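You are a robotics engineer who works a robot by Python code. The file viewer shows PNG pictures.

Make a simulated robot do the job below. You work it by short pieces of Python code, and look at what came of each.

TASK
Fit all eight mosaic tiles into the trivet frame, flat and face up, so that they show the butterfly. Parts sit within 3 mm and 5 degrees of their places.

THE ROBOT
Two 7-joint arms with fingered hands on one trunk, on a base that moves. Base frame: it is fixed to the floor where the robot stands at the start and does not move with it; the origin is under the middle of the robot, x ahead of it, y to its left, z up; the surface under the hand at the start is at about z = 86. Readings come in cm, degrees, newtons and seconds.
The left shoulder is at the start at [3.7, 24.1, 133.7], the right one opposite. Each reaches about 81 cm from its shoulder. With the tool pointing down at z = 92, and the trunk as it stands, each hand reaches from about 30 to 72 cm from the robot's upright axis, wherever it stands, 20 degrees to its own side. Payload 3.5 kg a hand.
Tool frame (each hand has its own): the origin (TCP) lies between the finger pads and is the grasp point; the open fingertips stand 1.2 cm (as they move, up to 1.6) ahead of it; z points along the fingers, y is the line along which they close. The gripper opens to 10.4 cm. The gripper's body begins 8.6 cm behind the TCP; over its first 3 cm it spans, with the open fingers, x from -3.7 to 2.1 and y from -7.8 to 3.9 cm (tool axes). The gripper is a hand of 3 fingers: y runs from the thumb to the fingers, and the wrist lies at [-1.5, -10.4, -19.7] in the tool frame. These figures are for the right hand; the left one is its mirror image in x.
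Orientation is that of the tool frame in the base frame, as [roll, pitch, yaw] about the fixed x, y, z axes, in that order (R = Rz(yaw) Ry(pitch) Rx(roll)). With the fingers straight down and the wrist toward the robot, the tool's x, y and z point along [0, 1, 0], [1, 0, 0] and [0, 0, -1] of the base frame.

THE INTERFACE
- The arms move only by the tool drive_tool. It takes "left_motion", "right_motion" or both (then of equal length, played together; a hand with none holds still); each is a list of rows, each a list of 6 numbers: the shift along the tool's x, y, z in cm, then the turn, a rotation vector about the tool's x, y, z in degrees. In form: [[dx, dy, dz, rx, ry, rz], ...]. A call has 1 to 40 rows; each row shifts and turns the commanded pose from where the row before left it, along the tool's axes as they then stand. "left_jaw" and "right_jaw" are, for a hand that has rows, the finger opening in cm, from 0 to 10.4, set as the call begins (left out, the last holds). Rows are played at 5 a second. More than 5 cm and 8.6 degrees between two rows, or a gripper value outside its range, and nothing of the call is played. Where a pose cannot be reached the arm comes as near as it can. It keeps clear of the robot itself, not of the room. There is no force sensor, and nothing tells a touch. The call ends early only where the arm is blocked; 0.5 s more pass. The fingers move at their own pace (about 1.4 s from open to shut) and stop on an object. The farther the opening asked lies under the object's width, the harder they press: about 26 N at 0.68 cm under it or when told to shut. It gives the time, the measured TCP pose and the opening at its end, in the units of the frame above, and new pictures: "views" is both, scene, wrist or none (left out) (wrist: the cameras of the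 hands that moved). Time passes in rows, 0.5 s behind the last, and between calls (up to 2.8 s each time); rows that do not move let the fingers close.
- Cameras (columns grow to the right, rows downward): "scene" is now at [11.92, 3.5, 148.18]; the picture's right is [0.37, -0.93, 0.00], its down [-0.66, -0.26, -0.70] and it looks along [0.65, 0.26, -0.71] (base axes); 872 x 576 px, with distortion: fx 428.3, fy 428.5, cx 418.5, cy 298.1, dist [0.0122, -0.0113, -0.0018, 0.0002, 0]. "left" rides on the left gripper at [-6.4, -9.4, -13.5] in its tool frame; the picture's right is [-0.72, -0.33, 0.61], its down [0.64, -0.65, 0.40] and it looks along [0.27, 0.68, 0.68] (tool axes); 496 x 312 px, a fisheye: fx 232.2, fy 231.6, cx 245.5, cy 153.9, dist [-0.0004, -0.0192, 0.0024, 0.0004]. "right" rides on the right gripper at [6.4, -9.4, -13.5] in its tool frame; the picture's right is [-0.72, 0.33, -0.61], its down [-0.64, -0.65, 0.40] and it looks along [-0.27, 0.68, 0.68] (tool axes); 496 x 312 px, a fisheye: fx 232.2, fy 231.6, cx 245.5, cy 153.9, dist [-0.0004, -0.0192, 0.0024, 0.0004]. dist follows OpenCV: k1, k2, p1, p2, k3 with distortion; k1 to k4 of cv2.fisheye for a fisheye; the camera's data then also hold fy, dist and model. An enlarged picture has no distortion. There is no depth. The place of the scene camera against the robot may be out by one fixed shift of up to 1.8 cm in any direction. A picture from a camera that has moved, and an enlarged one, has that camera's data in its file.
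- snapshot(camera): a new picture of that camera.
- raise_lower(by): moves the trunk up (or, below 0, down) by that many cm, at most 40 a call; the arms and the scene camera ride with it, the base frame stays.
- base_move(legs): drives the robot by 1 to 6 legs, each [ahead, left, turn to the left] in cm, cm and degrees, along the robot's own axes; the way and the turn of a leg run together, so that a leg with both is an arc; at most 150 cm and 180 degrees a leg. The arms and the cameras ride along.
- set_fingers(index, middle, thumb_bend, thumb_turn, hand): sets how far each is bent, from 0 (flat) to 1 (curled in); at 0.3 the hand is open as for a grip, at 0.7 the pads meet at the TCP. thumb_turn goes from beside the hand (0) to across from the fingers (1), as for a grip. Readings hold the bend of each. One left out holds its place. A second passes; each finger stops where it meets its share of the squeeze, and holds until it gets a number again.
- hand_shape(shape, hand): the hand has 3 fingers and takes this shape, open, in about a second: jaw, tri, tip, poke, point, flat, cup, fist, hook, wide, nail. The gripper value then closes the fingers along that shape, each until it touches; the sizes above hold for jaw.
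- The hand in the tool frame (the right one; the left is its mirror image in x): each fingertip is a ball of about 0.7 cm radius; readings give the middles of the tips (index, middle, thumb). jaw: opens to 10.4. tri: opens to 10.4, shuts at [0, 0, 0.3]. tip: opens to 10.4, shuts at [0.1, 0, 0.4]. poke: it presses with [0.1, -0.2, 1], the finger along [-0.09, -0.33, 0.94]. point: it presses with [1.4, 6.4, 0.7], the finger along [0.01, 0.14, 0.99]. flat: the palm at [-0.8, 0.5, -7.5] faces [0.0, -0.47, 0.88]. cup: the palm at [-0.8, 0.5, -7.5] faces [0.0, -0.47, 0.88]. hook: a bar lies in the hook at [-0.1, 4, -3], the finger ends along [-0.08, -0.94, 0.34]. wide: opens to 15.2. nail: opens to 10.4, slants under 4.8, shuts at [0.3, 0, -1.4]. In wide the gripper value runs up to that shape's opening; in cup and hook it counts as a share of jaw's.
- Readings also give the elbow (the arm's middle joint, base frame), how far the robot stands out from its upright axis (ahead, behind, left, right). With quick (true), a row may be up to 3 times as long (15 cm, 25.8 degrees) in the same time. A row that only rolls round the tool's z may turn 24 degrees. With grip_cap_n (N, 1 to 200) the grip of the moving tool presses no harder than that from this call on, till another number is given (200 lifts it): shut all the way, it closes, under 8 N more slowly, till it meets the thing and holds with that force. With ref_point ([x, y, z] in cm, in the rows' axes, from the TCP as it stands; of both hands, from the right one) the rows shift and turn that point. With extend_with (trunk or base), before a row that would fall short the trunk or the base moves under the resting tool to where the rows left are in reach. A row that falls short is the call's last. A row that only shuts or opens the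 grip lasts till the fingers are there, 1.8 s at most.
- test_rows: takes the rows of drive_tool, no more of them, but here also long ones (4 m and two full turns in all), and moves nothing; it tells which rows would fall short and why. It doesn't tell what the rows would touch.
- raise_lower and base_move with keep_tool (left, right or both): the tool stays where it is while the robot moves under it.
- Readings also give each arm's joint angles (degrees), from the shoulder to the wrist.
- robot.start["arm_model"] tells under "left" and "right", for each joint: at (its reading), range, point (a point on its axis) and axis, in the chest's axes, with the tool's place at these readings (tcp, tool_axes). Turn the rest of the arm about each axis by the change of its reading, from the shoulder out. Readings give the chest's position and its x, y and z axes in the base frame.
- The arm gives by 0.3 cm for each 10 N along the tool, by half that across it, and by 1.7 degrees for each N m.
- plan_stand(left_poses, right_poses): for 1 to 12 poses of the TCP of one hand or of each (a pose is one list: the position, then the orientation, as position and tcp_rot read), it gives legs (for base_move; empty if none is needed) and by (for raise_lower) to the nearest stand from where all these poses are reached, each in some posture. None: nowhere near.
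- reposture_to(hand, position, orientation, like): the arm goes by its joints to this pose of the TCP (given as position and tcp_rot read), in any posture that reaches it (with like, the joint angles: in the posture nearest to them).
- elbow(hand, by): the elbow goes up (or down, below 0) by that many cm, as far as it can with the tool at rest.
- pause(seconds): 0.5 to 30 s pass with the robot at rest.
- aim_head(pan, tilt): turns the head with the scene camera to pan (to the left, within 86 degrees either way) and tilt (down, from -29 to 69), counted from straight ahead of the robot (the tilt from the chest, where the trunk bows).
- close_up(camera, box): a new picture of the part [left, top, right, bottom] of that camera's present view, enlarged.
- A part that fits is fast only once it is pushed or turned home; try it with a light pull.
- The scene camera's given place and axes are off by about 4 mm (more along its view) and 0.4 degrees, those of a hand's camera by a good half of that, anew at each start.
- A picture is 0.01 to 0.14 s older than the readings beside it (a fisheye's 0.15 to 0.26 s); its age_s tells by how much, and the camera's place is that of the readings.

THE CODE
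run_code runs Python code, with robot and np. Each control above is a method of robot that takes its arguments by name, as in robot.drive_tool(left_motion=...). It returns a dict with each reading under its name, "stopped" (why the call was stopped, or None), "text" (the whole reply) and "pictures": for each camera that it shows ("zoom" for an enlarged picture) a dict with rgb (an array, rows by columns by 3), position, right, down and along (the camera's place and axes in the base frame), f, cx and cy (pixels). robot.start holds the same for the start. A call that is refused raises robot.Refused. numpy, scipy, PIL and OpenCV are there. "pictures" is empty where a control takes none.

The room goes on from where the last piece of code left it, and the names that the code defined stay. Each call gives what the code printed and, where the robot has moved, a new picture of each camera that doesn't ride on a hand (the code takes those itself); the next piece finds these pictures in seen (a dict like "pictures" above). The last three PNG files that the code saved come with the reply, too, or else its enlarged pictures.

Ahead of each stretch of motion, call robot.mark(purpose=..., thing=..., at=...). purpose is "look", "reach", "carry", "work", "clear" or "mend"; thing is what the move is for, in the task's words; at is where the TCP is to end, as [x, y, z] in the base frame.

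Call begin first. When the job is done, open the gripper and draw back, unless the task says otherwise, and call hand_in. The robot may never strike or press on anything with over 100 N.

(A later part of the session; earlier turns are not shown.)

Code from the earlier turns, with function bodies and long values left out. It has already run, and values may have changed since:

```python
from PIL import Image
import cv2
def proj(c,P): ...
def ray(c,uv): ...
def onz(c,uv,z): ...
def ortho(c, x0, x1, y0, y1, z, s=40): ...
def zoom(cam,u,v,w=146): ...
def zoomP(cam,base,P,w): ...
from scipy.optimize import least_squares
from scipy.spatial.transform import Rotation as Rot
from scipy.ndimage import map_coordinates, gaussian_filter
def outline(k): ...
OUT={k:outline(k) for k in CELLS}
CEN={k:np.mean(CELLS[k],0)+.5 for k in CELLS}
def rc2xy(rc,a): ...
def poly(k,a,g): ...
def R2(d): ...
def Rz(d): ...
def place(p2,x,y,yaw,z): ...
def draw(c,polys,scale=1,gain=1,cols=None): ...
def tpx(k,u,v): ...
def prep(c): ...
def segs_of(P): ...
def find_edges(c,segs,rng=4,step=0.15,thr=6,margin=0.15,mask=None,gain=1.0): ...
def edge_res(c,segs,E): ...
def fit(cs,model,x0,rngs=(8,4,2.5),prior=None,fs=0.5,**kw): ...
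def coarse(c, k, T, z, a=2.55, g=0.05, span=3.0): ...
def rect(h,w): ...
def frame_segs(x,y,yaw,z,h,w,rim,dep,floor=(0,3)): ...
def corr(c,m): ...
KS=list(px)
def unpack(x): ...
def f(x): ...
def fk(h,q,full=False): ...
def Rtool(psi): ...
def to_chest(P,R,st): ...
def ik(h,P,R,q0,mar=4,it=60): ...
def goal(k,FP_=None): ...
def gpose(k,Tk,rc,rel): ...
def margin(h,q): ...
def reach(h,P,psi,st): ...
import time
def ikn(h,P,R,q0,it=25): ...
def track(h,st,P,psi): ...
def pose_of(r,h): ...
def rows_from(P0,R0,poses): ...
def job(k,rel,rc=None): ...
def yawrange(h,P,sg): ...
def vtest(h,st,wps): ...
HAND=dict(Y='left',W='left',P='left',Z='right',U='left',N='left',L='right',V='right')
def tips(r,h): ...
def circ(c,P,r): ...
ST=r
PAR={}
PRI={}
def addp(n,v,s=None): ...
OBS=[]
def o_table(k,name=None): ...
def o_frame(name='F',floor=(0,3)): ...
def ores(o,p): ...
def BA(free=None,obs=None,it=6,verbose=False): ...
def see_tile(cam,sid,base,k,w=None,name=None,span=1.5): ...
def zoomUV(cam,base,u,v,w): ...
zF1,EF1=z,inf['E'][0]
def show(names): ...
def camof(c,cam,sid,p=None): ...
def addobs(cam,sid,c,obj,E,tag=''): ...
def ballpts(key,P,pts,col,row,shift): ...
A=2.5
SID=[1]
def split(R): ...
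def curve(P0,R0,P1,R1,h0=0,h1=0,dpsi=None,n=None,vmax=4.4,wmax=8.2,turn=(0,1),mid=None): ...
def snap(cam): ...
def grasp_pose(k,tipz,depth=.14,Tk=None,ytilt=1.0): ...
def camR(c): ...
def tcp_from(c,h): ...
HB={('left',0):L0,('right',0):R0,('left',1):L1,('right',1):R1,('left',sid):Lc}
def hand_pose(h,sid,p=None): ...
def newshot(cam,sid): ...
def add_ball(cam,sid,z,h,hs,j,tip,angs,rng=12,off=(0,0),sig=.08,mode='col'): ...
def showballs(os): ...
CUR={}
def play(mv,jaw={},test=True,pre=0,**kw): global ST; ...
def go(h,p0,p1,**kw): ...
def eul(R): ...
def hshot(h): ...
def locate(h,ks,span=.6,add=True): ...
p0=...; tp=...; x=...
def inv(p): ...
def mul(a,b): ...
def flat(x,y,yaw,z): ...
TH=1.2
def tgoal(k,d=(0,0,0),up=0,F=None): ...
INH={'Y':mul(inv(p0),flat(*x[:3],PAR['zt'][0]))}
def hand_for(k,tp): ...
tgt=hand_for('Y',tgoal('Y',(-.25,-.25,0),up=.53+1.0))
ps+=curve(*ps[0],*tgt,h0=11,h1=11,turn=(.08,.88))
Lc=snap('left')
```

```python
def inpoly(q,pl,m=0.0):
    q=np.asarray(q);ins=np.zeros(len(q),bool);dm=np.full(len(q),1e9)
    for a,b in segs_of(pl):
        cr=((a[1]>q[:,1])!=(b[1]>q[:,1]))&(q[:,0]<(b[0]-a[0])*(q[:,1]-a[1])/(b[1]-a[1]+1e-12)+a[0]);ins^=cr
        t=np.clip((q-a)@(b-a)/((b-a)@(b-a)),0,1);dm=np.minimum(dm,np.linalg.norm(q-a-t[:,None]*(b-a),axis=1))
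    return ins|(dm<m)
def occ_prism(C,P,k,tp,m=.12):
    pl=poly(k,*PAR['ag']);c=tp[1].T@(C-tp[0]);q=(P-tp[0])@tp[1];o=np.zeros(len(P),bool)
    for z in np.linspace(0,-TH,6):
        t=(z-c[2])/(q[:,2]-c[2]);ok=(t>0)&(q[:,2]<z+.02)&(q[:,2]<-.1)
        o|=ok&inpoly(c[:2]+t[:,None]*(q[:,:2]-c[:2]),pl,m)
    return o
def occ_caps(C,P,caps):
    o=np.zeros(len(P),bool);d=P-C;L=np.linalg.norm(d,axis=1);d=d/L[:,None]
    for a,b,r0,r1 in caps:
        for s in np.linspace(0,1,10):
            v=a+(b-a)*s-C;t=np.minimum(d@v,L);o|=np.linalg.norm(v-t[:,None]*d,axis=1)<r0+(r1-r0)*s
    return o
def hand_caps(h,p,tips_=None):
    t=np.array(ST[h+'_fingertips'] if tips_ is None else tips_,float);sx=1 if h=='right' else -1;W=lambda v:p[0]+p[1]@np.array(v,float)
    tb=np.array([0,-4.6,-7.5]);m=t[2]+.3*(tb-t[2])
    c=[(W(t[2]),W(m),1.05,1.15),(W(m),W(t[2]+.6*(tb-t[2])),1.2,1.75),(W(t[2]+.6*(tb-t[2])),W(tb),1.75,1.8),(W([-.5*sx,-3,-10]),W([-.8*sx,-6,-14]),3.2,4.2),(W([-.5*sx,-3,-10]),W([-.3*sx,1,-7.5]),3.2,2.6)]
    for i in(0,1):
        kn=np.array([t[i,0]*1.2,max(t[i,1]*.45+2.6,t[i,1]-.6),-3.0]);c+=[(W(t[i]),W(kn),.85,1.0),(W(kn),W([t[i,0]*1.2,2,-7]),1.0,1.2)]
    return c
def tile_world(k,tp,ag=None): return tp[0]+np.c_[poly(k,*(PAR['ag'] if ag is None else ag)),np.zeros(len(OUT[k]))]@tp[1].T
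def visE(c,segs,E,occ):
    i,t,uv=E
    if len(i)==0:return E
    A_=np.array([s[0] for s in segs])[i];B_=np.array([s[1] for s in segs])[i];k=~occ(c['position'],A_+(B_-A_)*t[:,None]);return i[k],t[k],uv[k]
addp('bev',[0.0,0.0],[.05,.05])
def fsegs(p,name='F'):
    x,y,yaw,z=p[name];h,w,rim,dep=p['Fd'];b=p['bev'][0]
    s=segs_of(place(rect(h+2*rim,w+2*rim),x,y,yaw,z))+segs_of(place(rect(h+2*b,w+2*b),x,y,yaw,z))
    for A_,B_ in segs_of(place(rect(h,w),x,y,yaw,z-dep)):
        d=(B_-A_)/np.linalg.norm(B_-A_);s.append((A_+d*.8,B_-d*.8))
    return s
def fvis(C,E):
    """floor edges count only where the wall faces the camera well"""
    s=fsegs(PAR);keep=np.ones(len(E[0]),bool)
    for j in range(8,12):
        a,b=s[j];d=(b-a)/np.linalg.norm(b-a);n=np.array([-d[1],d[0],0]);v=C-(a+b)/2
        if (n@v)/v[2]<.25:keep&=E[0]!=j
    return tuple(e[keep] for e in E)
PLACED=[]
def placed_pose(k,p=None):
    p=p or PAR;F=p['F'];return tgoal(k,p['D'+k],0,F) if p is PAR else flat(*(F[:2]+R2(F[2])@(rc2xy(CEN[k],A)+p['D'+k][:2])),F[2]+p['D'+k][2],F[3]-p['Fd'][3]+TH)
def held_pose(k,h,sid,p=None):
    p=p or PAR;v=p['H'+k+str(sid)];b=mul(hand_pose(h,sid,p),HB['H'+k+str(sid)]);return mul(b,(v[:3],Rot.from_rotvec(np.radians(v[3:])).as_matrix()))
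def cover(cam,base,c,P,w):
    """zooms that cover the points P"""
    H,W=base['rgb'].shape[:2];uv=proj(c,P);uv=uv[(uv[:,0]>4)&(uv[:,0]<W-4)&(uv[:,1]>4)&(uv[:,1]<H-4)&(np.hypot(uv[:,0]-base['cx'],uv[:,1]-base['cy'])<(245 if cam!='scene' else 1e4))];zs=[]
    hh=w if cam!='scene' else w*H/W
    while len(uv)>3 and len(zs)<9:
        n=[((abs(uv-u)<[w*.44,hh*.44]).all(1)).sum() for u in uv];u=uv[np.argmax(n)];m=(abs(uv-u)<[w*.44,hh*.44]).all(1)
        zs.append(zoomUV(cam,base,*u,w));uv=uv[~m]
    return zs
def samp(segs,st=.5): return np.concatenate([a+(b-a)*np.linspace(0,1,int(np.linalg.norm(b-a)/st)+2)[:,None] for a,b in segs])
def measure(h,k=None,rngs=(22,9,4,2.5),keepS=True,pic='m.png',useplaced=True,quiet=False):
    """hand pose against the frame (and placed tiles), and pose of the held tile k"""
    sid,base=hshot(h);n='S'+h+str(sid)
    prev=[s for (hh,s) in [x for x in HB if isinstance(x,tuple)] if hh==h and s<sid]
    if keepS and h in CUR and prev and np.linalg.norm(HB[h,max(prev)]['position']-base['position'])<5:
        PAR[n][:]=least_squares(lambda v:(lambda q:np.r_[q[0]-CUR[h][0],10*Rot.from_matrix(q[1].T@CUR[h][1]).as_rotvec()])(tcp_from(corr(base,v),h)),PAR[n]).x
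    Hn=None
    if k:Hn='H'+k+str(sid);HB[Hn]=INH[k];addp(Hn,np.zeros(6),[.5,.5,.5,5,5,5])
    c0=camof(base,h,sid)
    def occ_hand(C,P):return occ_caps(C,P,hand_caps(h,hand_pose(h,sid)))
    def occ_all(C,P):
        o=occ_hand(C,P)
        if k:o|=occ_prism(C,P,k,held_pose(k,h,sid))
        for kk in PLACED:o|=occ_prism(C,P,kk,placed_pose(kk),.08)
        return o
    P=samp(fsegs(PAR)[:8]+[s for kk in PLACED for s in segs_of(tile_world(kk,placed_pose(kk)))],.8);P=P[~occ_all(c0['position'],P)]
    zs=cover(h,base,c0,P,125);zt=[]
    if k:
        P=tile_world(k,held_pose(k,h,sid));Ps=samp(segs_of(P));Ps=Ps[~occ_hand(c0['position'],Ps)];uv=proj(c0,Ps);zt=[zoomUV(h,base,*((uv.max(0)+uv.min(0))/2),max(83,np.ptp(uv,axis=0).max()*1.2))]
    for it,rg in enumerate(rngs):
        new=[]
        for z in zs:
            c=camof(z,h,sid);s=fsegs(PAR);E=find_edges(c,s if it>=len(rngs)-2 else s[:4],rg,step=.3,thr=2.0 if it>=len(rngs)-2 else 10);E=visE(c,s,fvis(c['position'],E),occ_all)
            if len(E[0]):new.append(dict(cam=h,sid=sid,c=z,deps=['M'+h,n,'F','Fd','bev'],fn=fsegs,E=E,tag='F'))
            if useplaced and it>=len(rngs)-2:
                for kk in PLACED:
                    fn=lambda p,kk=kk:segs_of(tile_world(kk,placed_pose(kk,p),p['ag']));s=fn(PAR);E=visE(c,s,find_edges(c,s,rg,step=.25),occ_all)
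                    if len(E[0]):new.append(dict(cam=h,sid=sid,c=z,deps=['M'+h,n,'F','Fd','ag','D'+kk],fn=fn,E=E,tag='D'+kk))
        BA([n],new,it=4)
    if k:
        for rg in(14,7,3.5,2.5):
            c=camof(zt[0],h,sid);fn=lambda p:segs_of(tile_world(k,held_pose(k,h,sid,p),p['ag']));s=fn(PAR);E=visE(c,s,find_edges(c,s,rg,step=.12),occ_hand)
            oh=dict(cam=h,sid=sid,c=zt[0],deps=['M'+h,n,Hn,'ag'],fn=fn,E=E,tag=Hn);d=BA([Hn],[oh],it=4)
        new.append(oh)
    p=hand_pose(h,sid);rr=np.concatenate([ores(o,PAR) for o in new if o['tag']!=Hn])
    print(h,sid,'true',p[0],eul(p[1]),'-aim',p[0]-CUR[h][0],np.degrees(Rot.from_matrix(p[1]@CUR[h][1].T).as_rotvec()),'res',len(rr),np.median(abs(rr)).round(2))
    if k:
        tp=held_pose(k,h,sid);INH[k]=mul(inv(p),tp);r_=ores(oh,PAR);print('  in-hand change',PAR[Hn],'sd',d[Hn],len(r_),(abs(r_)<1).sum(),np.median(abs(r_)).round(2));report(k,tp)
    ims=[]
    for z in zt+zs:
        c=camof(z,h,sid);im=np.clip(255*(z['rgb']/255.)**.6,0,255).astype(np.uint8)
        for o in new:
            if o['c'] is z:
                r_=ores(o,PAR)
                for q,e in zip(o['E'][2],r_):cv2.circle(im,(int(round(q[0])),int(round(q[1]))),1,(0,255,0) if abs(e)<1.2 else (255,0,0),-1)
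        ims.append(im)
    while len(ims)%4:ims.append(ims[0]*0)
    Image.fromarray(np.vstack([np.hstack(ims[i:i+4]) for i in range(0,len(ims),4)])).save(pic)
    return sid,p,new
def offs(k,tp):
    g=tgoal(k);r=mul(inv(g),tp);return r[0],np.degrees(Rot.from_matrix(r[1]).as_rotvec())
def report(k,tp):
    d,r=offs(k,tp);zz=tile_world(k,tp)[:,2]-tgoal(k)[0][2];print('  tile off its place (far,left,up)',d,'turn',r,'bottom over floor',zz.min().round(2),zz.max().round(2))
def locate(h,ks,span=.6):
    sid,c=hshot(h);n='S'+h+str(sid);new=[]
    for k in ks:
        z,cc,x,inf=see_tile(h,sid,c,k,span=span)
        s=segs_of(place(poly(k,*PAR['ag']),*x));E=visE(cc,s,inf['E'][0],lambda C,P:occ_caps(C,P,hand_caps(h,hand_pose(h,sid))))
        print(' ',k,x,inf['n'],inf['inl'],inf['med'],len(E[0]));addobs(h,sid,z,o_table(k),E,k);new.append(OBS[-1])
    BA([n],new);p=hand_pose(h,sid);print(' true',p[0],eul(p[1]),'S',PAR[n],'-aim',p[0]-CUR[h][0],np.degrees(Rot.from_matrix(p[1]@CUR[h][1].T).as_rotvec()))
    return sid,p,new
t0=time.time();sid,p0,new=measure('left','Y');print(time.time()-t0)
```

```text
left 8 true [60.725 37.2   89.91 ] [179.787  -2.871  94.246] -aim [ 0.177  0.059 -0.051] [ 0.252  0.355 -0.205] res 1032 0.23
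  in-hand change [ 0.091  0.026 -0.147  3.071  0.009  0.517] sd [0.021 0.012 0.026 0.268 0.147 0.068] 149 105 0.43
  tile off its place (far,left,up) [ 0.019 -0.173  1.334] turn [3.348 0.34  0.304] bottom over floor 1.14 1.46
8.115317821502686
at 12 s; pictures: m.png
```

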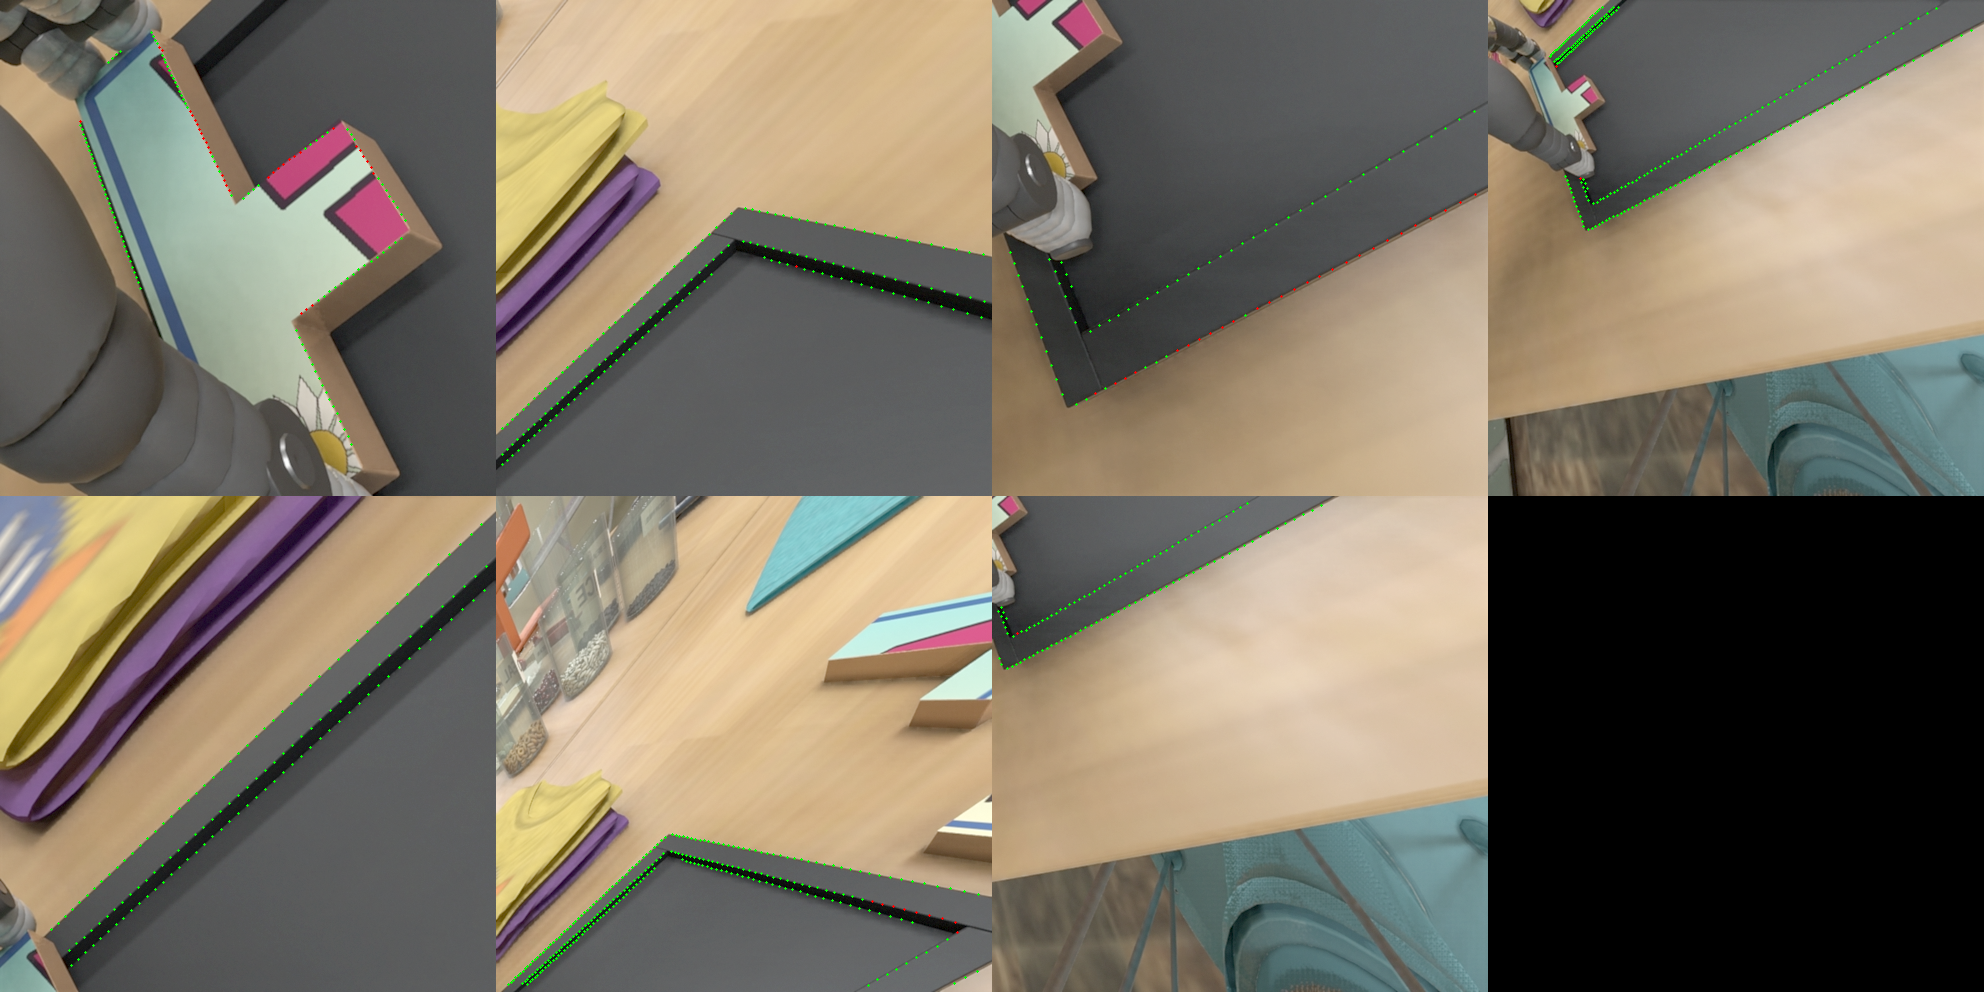

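```python
TS=40
def texture(k,o):
    c=camof(o['c'],o['cam'],o['sid']);x,inf=fit([c],lambda x:segs_of(place(poly(k,*PAR['ag']),*x)),np.r_[PAR['T'+k],PAR['zt'][0]],rngs=(3,2))
    g=(np.arange(14*TS)-7*TS)/TS;X,Y=np.meshgrid(g,g,indexing='ij');P=place(np.c_[X.ravel(),Y.ravel()],*x);uv=proj(c,P).astype(np.float32).reshape(len(g),len(g),2)
    return cv2.remap(c['rgb'],uv[...,0],uv[...,1],cv2.INTER_CUBIC)
TEX={k:texture(k,[o for o in OBS if o['cam']=='scene' and o['sid']==1 and o['tag']==k][0]) for k in KS}
def tcol(k,q): q=np.asarray(q);return np.stack([map_coordinates(TEX[k][...,i].astype(float),[(q[:,0]+7)*TS,(q[:,1]+7)*TS],order=1) for i in range(3)],-1)
def features(k):
    pl=poly(k,*PAR['ag']);F=[]
    for si,(a,b) in enumerate(segs_of(pl)):
        L=np.linalg.norm(b-a);d=(b-a)/L;n=np.array([-d[1],d[0]]);ts=np.arange(.15,L-.14,.12);q=a+ts[:,None]*d;ci=tcol(k,q+n*.07)
        for t,qq,cc in zip(ts,q,ci):F.append((qq,n,cc,None,si,t/L))
    im=gaussian_filter(TEX[k].astype(float),(1,1,0));gx=np.gradient(im,axis=0);gy=np.gradient(im,axis=1)
    Jxx=gaussian_filter((gx*gx).sum(2),1.5);Jyy=gaussian_filter((gy*gy).sum(2),1.5);Jxy=gaussian_filter((gx*gy).sum(2),1.5)
    coh=np.hypot(Jxx-Jyy,2*Jxy)/(Jxx+Jyy+1e-6);an=.5*np.arctan2(2*Jxy,Jxx-Jyy)
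    ed=cv2.Canny(cv2.GaussianBlur(TEX[k],(0,0),1),80,160,L2gradient=True)>0;I=np.argwhere(ed&(coh>.93));q=I/TS-7
    dm=np.min([np.linalg.norm(q-a-np.clip((q-a)@(b-a)/((b-a)@(b-a)),0,1)[:,None]*(b-a),axis=1) for a,b in segs_of(pl)],0);m=inpoly(q,pl)&(dm>.13);got=[]
    for i,qq in zip(I[m],q[m]):
        if got and np.min(np.linalg.norm(np.array(got)-qq,axis=1))<.2:continue
        n=np.array([np.cos(an[tuple(i)]),np.sin(an[tuple(i)])]);o=np.arange(-.075,.076,.00625);pr=np.stack([map_coordinates(im[...,ch],((qq+o[:,None]*n+7)*TS).T,order=3 if False else 1) for ch in range(3)],-1)
        g=np.linalg.norm(pr[4:]-pr[:-4],axis=1);w=np.maximum(g-.6*g.max(),0);s=(w@o[2:-2])/w.sum();q2=qq+s*n;ci,co=tcol(k,[q2+n*.05,q2-n*.05]);ci2,co2=tcol(k,[q2+n*.11,q2-n*.11])
        if np.linalg.norm(ci-co)<90 or np.linalg.norm(ci-ci2)>40 or np.linalg.norm(co-co2)>40:continue
        got.append(qq);F.append((q2,n,ci,co,-1,0))
    return F
FEAT={k:features(k) for k in KS};print({k:(sum(f[4]>=0 for f in F),sum(f[4]<0 for f in F)) for k,F in FEAT.items()})
def cdist(a,b):
    a=np.asarray(a,float)+25;b=np.asarray(b,float)+25
    return 5*np.linalg.norm(a/a.sum(-1,keepdims=True)-b/b.sum(-1,keepdims=True),axis=-1)+.6*abs(np.log(a.sum(-1)/b.sum(-1)))
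def find_tile(c,k,tp,rng,occ=None,stride=1,inner=True):
    im=prep(c);H,W=im.shape[:2];F=[f for f in FEAT[k] if inner or f[4]>=0][::stride];q=np.array([f[0] for f in F]);n=np.array([f[1] for f in F]);z=np.zeros(len(q))
    P=tp[0]+np.c_[q,z]@tp[1].T;Tn=np.c_[n[:,1],-n[:,0],z]@tp[1].T;Nn=np.c_[n,z]@tp[1].T
    uv=proj(c,P);d=proj(c,P+Tn*.02)-uv;d/=np.linalg.norm(d,axis=1,keepdims=True);nr=np.c_[-d[:,1],d[:,0]];nr*=np.sign(((proj(c,P+Nn*.02)-uv)*nr).sum(1))[:,None]
    ok=(uv>rng+5).all(1)&(uv<[W-rng-6,H-rng-6]).all(1)&((P-c['position'])@c['along']>1)
    if occ is not None:ok&=~occ(c['position'],P)
    idx=np.where(ok)[0];off=np.arange(-rng-3,rng+3.01,.25);out=[]
    if len(idx):
        Q=uv[idx,None,:]+off[None,:,None]*nr[idx,None,:];pr=0
        for s in(-1,0,1):
            qq=Q+s*d[idx,None,:];pr=pr+np.stack([map_coordinates(im[...,ch],[qq[...,1],qq[...,0]],order=1) for ch in range(3)],-1)/3
        G=np.linalg.norm(pr[:,4:]-pr[:,:-4],axis=2);G=np.pad(G,((0,0),(2,2)))
        for r_,i in enumerate(idx):
            g=G[r_];loc=np.where((g[1:-1]>=g[:-2])&(g[1:-1]>=g[2:])&(g[1:-1]>8))[0]+1;loc=loc[abs(off[loc])<=rng]
            if not len(loc):continue
            ci=pr[r_,loc+8];co=pr[r_,loc-8];f=F[i];cost=cdist(ci,f[2])
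            cost=(cost+cdist(co,f[3]))/2 if f[3] is not None else cost+np.maximum(0,.3-cdist(ci,co))+.5*np.maximum(0,cost-cdist(co,f[2]))
            cost=cost+.15*abs(off[loc])/rng;j=loc[cost.argmin()]
            if cost.min()>.7:continue
            w=np.maximum(g[j-4:j+5]-.6*g[j],0);out.append((q[i],n[i],uv[i]+nr[i]*(w@off[j-4:j+5])/w.sum(),f[4]))
    return tuple(np.array([o[j] for o in out]) for j in range(4))
def tile_res(c,tp,E):
    q,n,uv,_=E;z=np.zeros(len(q));P=tp[0]+np.c_[q,z]@tp[1].T;Tn=np.c_[n[:,1],-n[:,0],z]@tp[1].T
    u=proj(c,P);d=proj(c,P+Tn*.02)-u;d/=np.linalg.norm(d,axis=1,keepdims=True);return (uv-u)[:,0]*-d[:,1]+(uv-u)[:,1]*d[:,0]
def ores(o,p):
    c=camof(o['c'],o['cam'],o['sid'],p)
    if 'rf' in o:return o['rf'](c,p)
    if 'tp' in o:return tile_res(c,o['tp'](p),o['E'])/.8
    return edge_res(c,o['fn'](p),o['E'])/0.8
def measure(h,k=None,rngs=(22,9,4,2.5),pic='m.png',useplaced=True,trng=(14,7,3.5,2.5),freeD=False):
    sid,base=hshot(h);n='S'+h+str(sid)
    prev=[s for (hh,s) in [x for x in HB if isinstance(x,tuple)] if hh==h and s<sid]
    if h in CUR and prev and np.linalg.norm(HB[h,max(prev)]['position']-base['position'])<5:
        PAR[n][:]=least_squares(lambda v:(lambda q:np.r_[q[0]-CUR[h][0],10*Rot.from_matrix(q[1].T@CUR[h][1]).as_rotvec()])(tcp_from(corr(base,v),h)),PAR[n]).x
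    Hn=None
    if k:Hn='H'+k+str(sid);HB[Hn]=INH[k];addp(Hn,np.zeros(6),[.5,.5,.5,5,5,5])
    c0=camof(base,h,sid)
    def occ_hand(C,P):return occ_caps(C,P,hand_caps(h,hand_pose(h,sid)))
    def occ_top(C,P):return occ_hand(C,P)|(occ_prism(C,P,k,held_pose(k,h,sid),.15) if k else False)
    def occ_all(C,P):
        o=occ_top(C,P)
        for kk in PLACED:o|=occ_prism(C,P,kk,placed_pose(kk),.08)
        return o
    P=samp(fsegs(PAR)[:8]+[s for kk in PLACED for s in segs_of(tile_world(kk,placed_pose(kk)))],.8);P=P[~occ_all(c0['position'],P)]
    zs=cover(h,base,c0,P,115);zt=[]
    if k:
        P=tile_world(k,held_pose(k,h,sid));Ps=samp(segs_of(P));Ps=Ps[~occ_hand(c0['position'],Ps)];uv=proj(c0,Ps);zt=[zoomUV(h,base,*((uv.max(0)+uv.min(0))/2),max(83,np.ptp(uv,axis=0).max()*1.3))]
        for rg in trng:
            c=camof(zt[0],h,sid);tpf=lambda p:held_pose(k,h,sid,p);E=find_tile(c,k,tpf(PAR),rg,occ_hand)
            oh=dict(cam=h,sid=sid,c=zt[0],deps=['M'+h,n,Hn],tp=tpf,E=E,tag=Hn);d=BA([Hn],[oh],it=5)
    for it,rg in enumerate(rngs):
        new=[];fine=it>=len(rngs)-2
        for z in zs:
            c=camof(z,h,sid);s=fsegs(PAR);E=find_edges(c,s if fine else s[:4],rg,step=.3,thr=2.0 if fine else 10);E=visE(c,s,fvis(c['position'],E),occ_all)
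            if len(E[0]):new.append(dict(cam=h,sid=sid,c=z,deps=['M'+h,n,'F','Fd','bev'],fn=fsegs,E=E,tag='F'))
            if useplaced and it>0:
                for kk in PLACED:
                    tpf=lambda p,kk=kk:placed_pose(kk,p);E=find_tile(c,kk,tpf(PAR),rg,occ_top,stride=2)
                    if len(E[0]):new.append(dict(cam=h,sid=sid,c=z,deps=['M'+h,n,'F','Fd','D'+kk],tp=tpf,E=E,tag='D'+kk))
        BA([n]+(['D'+kk for kk in PLACED] if freeD and fine else []),new,it=4)
    p=hand_pose(h,sid);rr={t:np.concatenate([ores(o,PAR) for o in new if o['tag']==t]) for t in set(o['tag'] for o in new)}
    print(h,sid,'true',p[0],eul(p[1]),'-aim',p[0]-CUR[h][0],np.degrees(Rot.from_matrix(p[1]@CUR[h][1].T).as_rotvec()),'res',{t:(len(v),float(np.median(abs(v)).round(2))) for t,v in rr.items()})
    if k:
        new.append(oh);tp=held_pose(k,h,sid);INH[k]=mul(inv(p),tp);r_=ores(oh,PAR);print('  in-hand change',PAR[Hn],'sd',d[Hn],len(r_),(abs(r_)<1).sum(),np.median(abs(r_)).round(2));report(k,tp)
    ims=[]
    for z in zt+zs:
        im=np.clip(255*(z['rgb']/255.)**.6,0,255).astype(np.uint8)
        for o in new:
            if o['c'] is z:
                for q,e in zip(o['E'][2],ores(o,PAR)):cv2.circle(im,(int(round(q[0])),int(round(q[1]))),1,(0,255,0) if abs(e)<1.2 else (255,0,0),-1)
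        ims.append(im)
    ims=ims[:6]
    while len(ims)%3:ims.append(ims[0]*0)
    Image.fromarray(np.vstack([np.hstack(ims[i:i+3]) for i in range(0,len(ims),3)])).save(pic)
    return sid,p,new
INH['Y']=HB['HY8']
t0=time.time();sid,p0,new=measure('left','Y');print(time.time()-t0)
```

```text
{'U': (232, 158), 'Y': (232, 147), 'P': (194, 205), 'W': (228, 180), 'N': (232, 147), 'Z': (232, 176), 'L': (236, 182), 'V': (236, 243)}
left 8 true [60.717 37.199 89.916] [179.76   -2.878  94.239] -aim [ 0.168  0.058 -0.045] [ 0.261  0.329 -0.212] res {'F': (925, 0.31)}
  in-hand change [ 0.052 -0.005 -0.132 -0.123 -0.45   0.202] sd [0.019 0.011 0.023 0.192 0.091 0.045] 252 229 0.27
  tile off its place (far,left,up) [-0.028 -0.205  1.355] turn [ 0.16  -0.14  -0.012] bottom over floor 1.34 1.37
7.880419015884399
at 12 s; pictures: m.png
```

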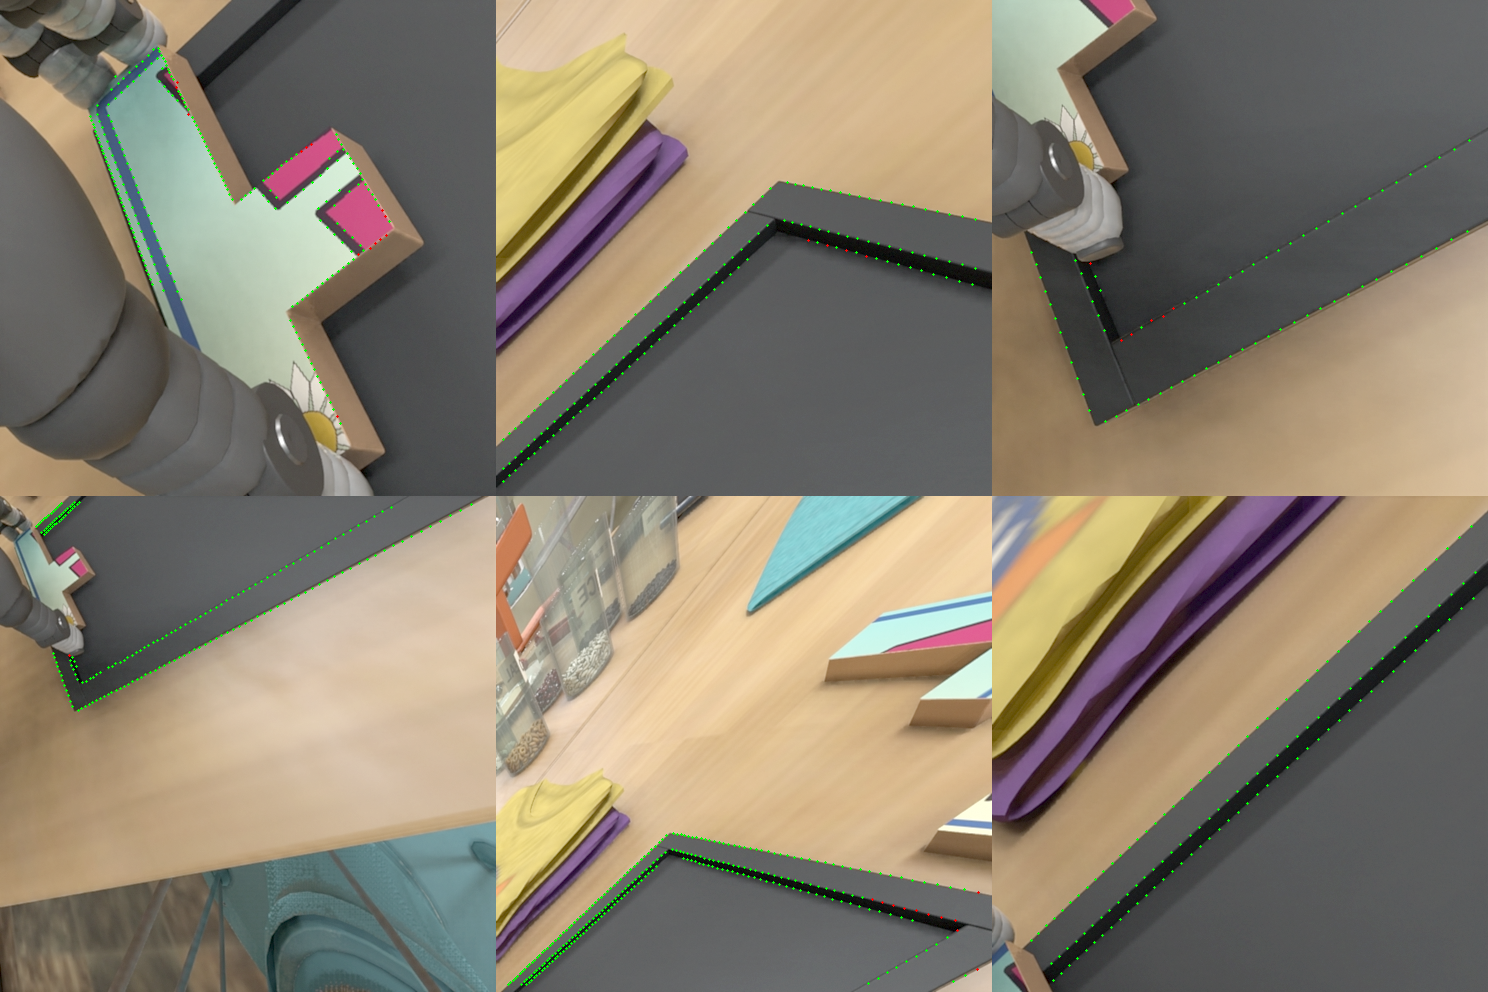

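```python
for o in OBS:
    if o['tag']=='F' and 'bev' not in o['deps']:
        o['fn']=fsegs;o['deps'].append('bev');i=o['E'][0].copy();i[i==9]=11;t=o['E'][1];o['E']=(i,t,o['E'][2])
OBS[:]=[o for o in OBS if not(o['cam']=='left' and o['sid'] in(6,7))]
OBS+= [o for o in new if o['tag']=='F']
sd=BA();show(['Mleft','Mright','zt','ag','F','Fd','bev'])
p0=hand_pose('left',sid);tp=held_pose('Y','left',sid);report('Y',tp);INH['Y']=mul(inv(p0),tp)
for j in range(12):
    print(j,[(o['cam'][0]+str(o['sid']),round(float(np.median(ores(o,PAR)[o['E'][0]==j])),2)) for o in OBS if o['tag']=='F' and (o['E'][0]==j).sum()>5])
Rc=snap('right');HB['right',sid]=Rc;newshot('right',sid);PAR['Sright%d'%sid][:]=PAR['Sright1']
z=zoomUV('right',Rc,*proj(camof(Rc,'right',sid),[63,33,88]),100);c=camof(z,'right',sid)
Image.fromarray(draw(c,[np.array(s) for s in fsegs(PAR)]+[tile_world('Y',tp)],2,1.5)).save('a.png')
```

```text
Mleft [ 0.069  0.018 -0.275 -0.266  0.059  0.018] [0.041 0.045 0.037 0.103 0.1   0.105]
Mright [-0.291 -0.025 -0.102 -0.038 -0.027  0.001] [0.057 0.057 0.124 0.134 0.134 0.141]
zt [87.148] [0.08]
ag [2.5   0.037] [0.002 0.001]
F [59.954 29.015  3.906 87.587] [0.078 0.075 0.097 0.081]
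Fd [12.588 20.084  1.149  0.516] [0.023 0.025 0.01  0.013]
bev [0.026 0.   ] [0.01 0.05]
  tile off its place (far,left,up) [-0.046 -0.195  1.333] turn [ 0.101 -0.35  -0.014] bottom over floor 1.3 1.37
0 [('s0', 1.19), ('l0', -0.02), ('r0', 0.3), ('s1', -0.75), ('l8', 0.06), ('l8', 0.11)]
1 [('s0', 0.15), ('l0', -0.05), ('r0', 2.23), ('s1', -1.23), ('l8', -0.41), ('l8', 0.61), ('l8', -0.31)]
2 [('s0', 0.41), ('l0', -0.13), ('r0', 1.98), ('s1', -0.3), ('l8', -0.1), ('l8', 0.09)]
3 [('s0', 0.19), ('l0', -0.03), ('r0', -0.01), ('s1', 0.1), ('l8', 0.12), ('l8', 0.31), ('l8', 0.25), ('l8', 0.22)]
4 [('s0', 0.57), ('l0', 0.23), ('r0', -0.21), ('s1', -0.75), ('l8', -0.71), ('l8', -0.37)]
5 [('s0', -0.35), ('r0', 0.57), ('s1', -1.37), ('l8', 0.29), ('l8', 0.19), ('l8', 0.25), ('l8', 0.15)]
6 [('s0', 0.6), ('l0', 0.01), ('r0', 0.05), ('s1', -0.28), ('l8', -0.35), ('l8', 0.05)]
7 [('s0', -0.49), ('l0', -0.23), ('r0', -0.38), ('s1', -0.3), ('l8', -0.06), ('l8', 0.14), ('l8', 0.05), ('l8', -0.38)]
8 [('s0', 1.06)]
9 []
10 [('l8', -0.41), ('l8', 0.14)]
11 [('s0', -0.18), ('s1', 0.06), ('l8', 0.1), ('l8', 0.63), ('l8', 0.56), ('l8', -0.14)]
at 12 s; pictures: a.png
```

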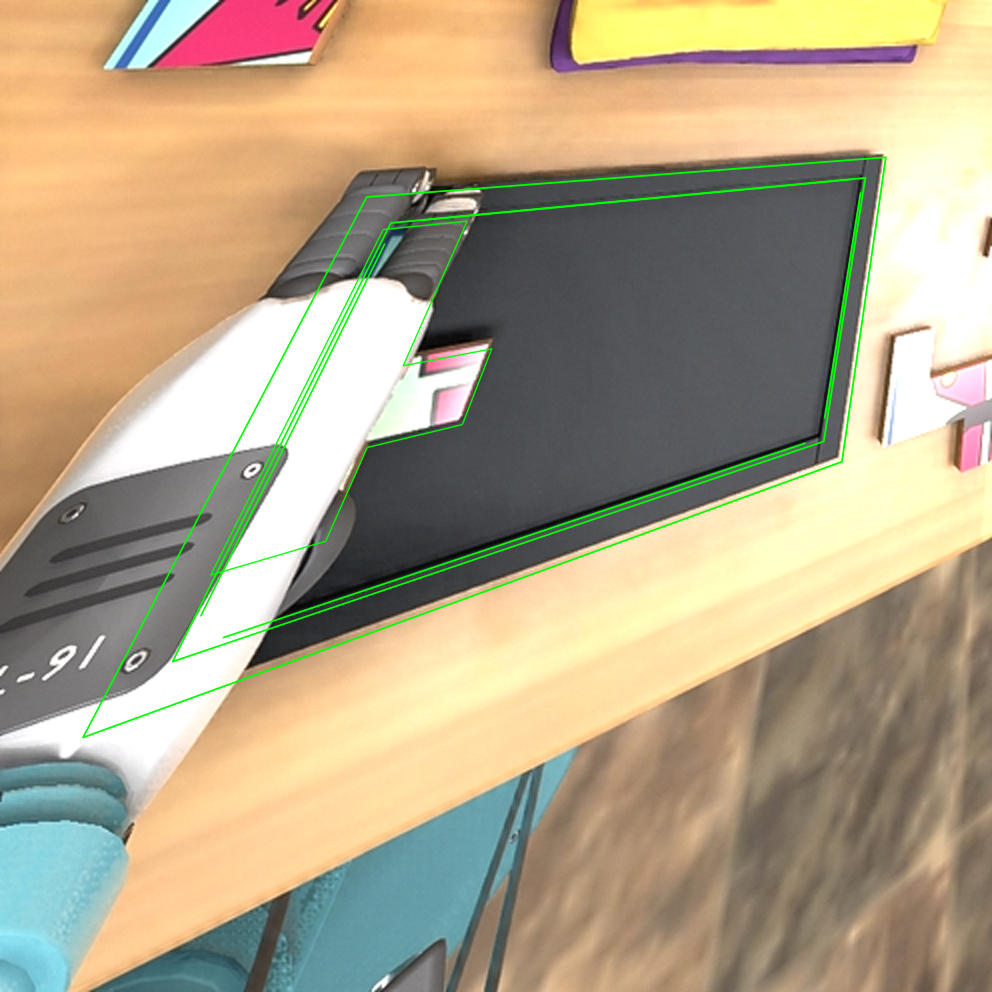

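```python
def step(k,d,up,n=3,**kw):
    h=HAND[k];tgt=hand_for(k,tgoal(k,np.array(d,float),up));q0=np.array(ST[h+'_joint angles'])
    print('move',tgt[0]-P_[h][0],np.degrees(Rot.from_matrix(tgt[1]@P_[h][1].T).as_rotvec()))
    r=play(go(h,P_[h],tgt,n=n),**kw);print('  dq',np.array(ST[h+'_joint angles'])-q0)
def meas(k,**kw):
    h=HAND[k];sid,p,new=measure(h,k,**kw);P_[h]=p;LAST[:]=[sid,new]
P_={'left':p0};LAST=[]
step('Y',(-.08,-.1,0),.33);meas('Y')
```

```text
move [-0.038  0.094 -1.006] [-0.124  0.342  0.014]
left 3 rows; stopped None read [60.56 37.5  89.1 ] read-aim [-0.125  0.139  0.133] [-0.012 -0.102 -0.075] w 9.44 [[-0.62, 5.48, 0.47], [1.04, 5.46, 0.47], [-0.08, -5.49, 0.29]] [0.6, 7.9, -39.6, 113.3, -30.7, -93.9, 63.0] chest z 133.76
  dq [ 1.4  2.9 -2.4 -1.5  2.5 -0.1  3.9]
left 9 true [60.719 37.427 88.989] [179.504  -2.762  94.236] -aim [0.034 0.066 0.022] [ 0.072 -0.392 -0.052] res {'F': (866, 0.25)}
  in-hand change [-0.008 -0.009  0.008  0.156  0.018  0.001] sd [0.018 0.011 0.023 0.193 0.087 0.044] 255 229 0.26
  tile off its place (far,left,up) [-0.047 -0.044  0.358] turn [ 0.2   -0.379 -0.051] bottom over floor 0.32 0.4
at 13 s; pictures: scene, m.png
```

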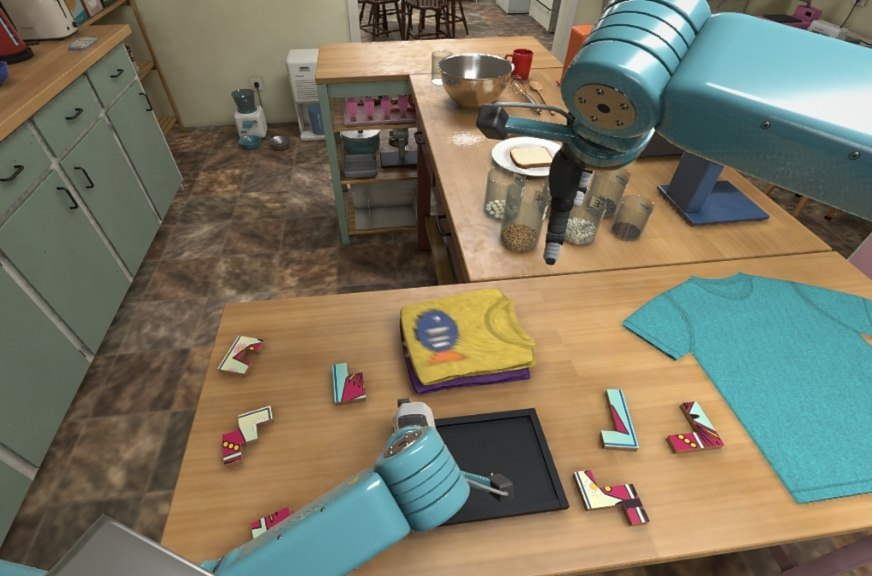

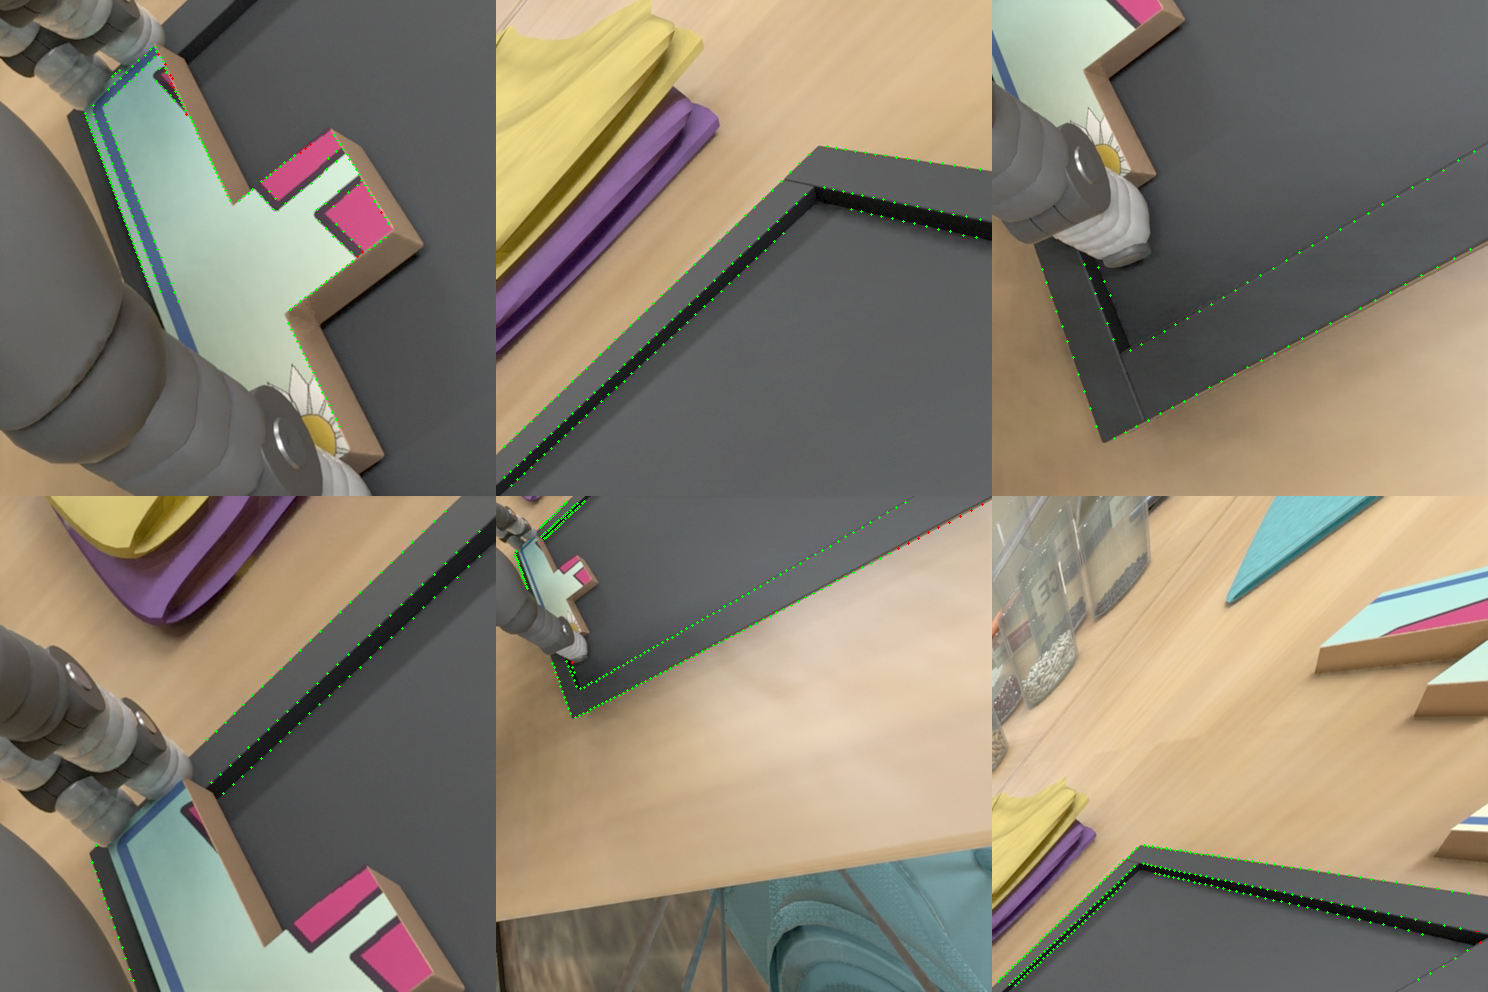

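```python
def step(k,d,up,n=3,level=False,**kw):
    h=HAND[k];g=tgoal(k,np.array(d,float),up)
    if not level:
        r=offs(k,mul(P_[h],INH[k]))[1];g=(g[0],g[1]@Rot.from_rotvec(np.radians([r[0],r[1],0])).as_matrix())
    tgt=hand_for(k,g);q0=np.array(ST[h+'_joint angles'])
    print('move',tgt[0]-P_[h][0],np.degrees(Rot.from_matrix(tgt[1]@P_[h][1].T).as_rotvec()))
    r=play(go(h,P_[h],tgt,n=n),**kw);print('  dq',np.array(ST[h+'_joint angles'])-q0)
step('Y',(.05,.04,0),.2,n=2);meas('Y')
```

```text
move [ 0.091  0.091 -0.158] [-0.    -0.     0.051]
left 2 rows; stopped None read [60.7  37.51 88.86] read-aim [-0.11  -0.008  0.029] [-0.091  0.39  -0.069] w 9.34 [[-0.62, 5.48, 0.47], [1.04, 5.46, 0.47], [-0.08, -5.49, 0.29]] [0.6, 8.0, -39.3, 113.1, -30.5, -93.6, 63.0] chest z 133.76
  dq [ 0.   0.1  0.3 -0.2  0.2  0.3  0. ]
left 10 true [60.691 37.437 88.86 ] [179.975  -2.828  94.227] -aim [-0.119 -0.081  0.029] [ 0.031  0.474 -0.038] res {'F': (858, 0.23)}
  in-hand change [-0.002  0.007  0.03   0.025  0.244 -0.226] sd [0.018 0.011 0.023 0.191 0.088 0.044] 254 223 0.22
  tile off its place (far,left,up) [-0.08  -0.025  0.262] turn [ 0.288  0.336 -0.264] bottom over floor 0.23 0.3
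at 14 s; pictures: scene, m.png
```

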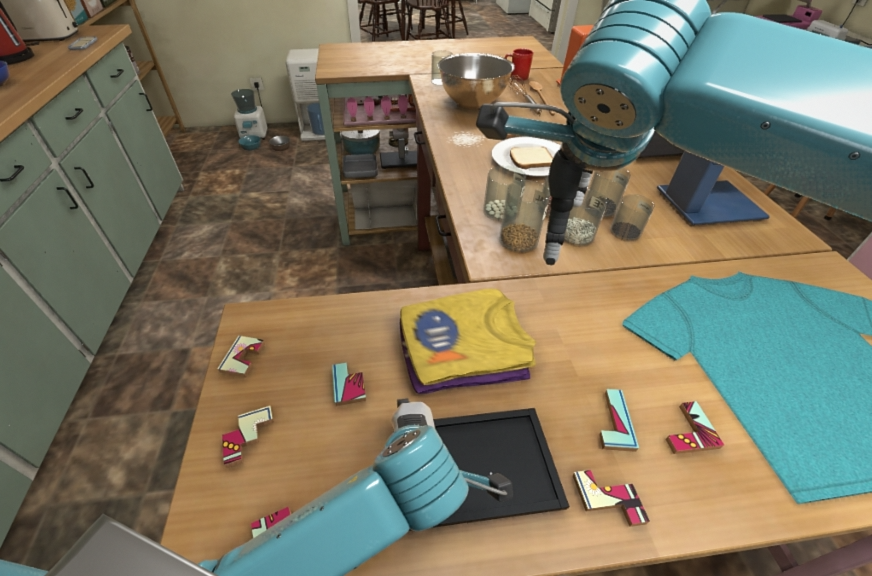

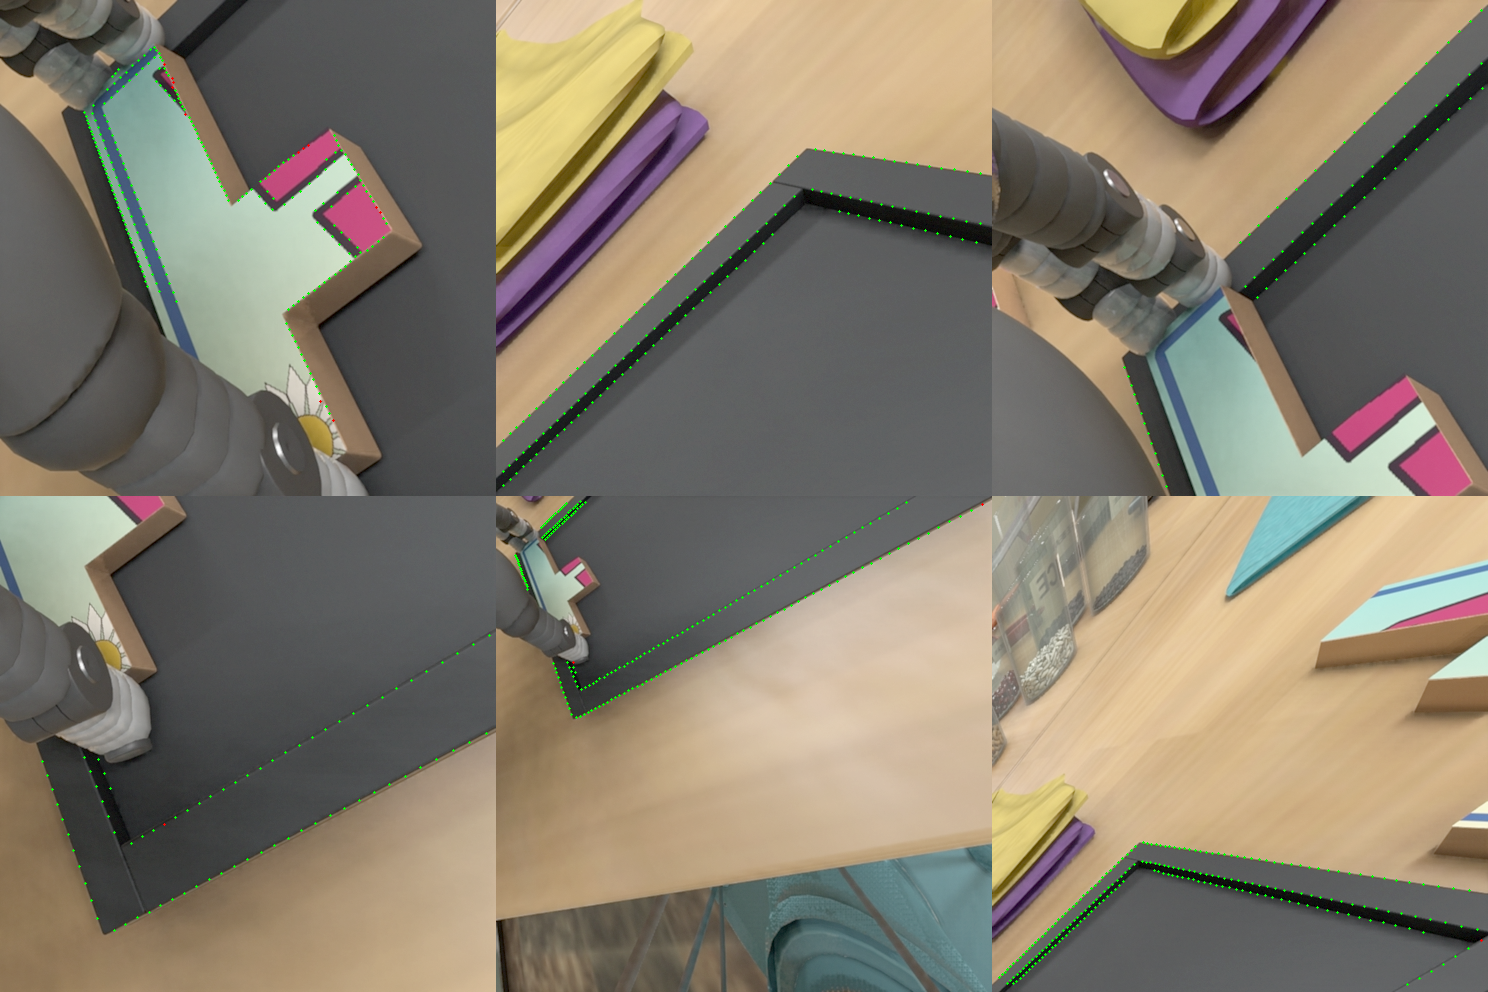

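```python
def scene_shot(refs):
    sid=SID[0];S=snap('scene');n='Sscene%d'%sid;newshot('scene',sid);PRI[n]=(np.zeros(6),np.array([.15]*3+[.15]*3));nw=[]
    for k in refs:
        z,c,x,inf=see_tile('scene',sid,S,k,span=.5);nw.append(dict(cam='scene',sid=sid,c=z,deps=['Mscene','Wscene',n,'zt','ag','T'+k],fn=o_table(k)[1],E=inf['E'][0],tag=k))
    if nw:BA([n],nw)
    return sid,S,nw
ss,S,nw=scene_shot('UPZLV');z=zoomUV('scene',S,480,468,195);c=camof(z,'scene',ss)
x,inf=fit([c],lambda x:fsegs({**PAR,'F':np.r_[x,PAR['F'][3]]})[:4],PAR['F'][:3],rngs=(6,3,2),thr=8,mask=np.arange(872)[None,:]+np.zeros((577,1))>560);print(x,inf['n'],inf['inl'])
c=camof(zF1,'scene',1);x,inf=fit([c],lambda x:fsegs({**PAR,'F':np.r_[x,PAR['F'][3]]})[:4],PAR['F'][:3],rngs=(6,3,2),thr=8,mask=np.arange(872)[None,:]+np.zeros((577,1))>560);print(x,inf['n'],inf['inl'])
Lc=HB['left',10];c=camof(Lc,'left',10);z=zoomUV('left',Lc,*proj(c,P_['left'][0]+P_['left'][1]@[0,5,1]),42)
Image.fromarray(np.clip(255*(z['rgb']/255.)**.55,0,255).astype(np.uint8)).resize((992,992),Image.BICUBIC).save('a.png')
```

```text
[59.954 29.025  3.903] 180 153
[59.979 29.024  3.89 ] 177 176
at 14 s; pictures: a.png
```

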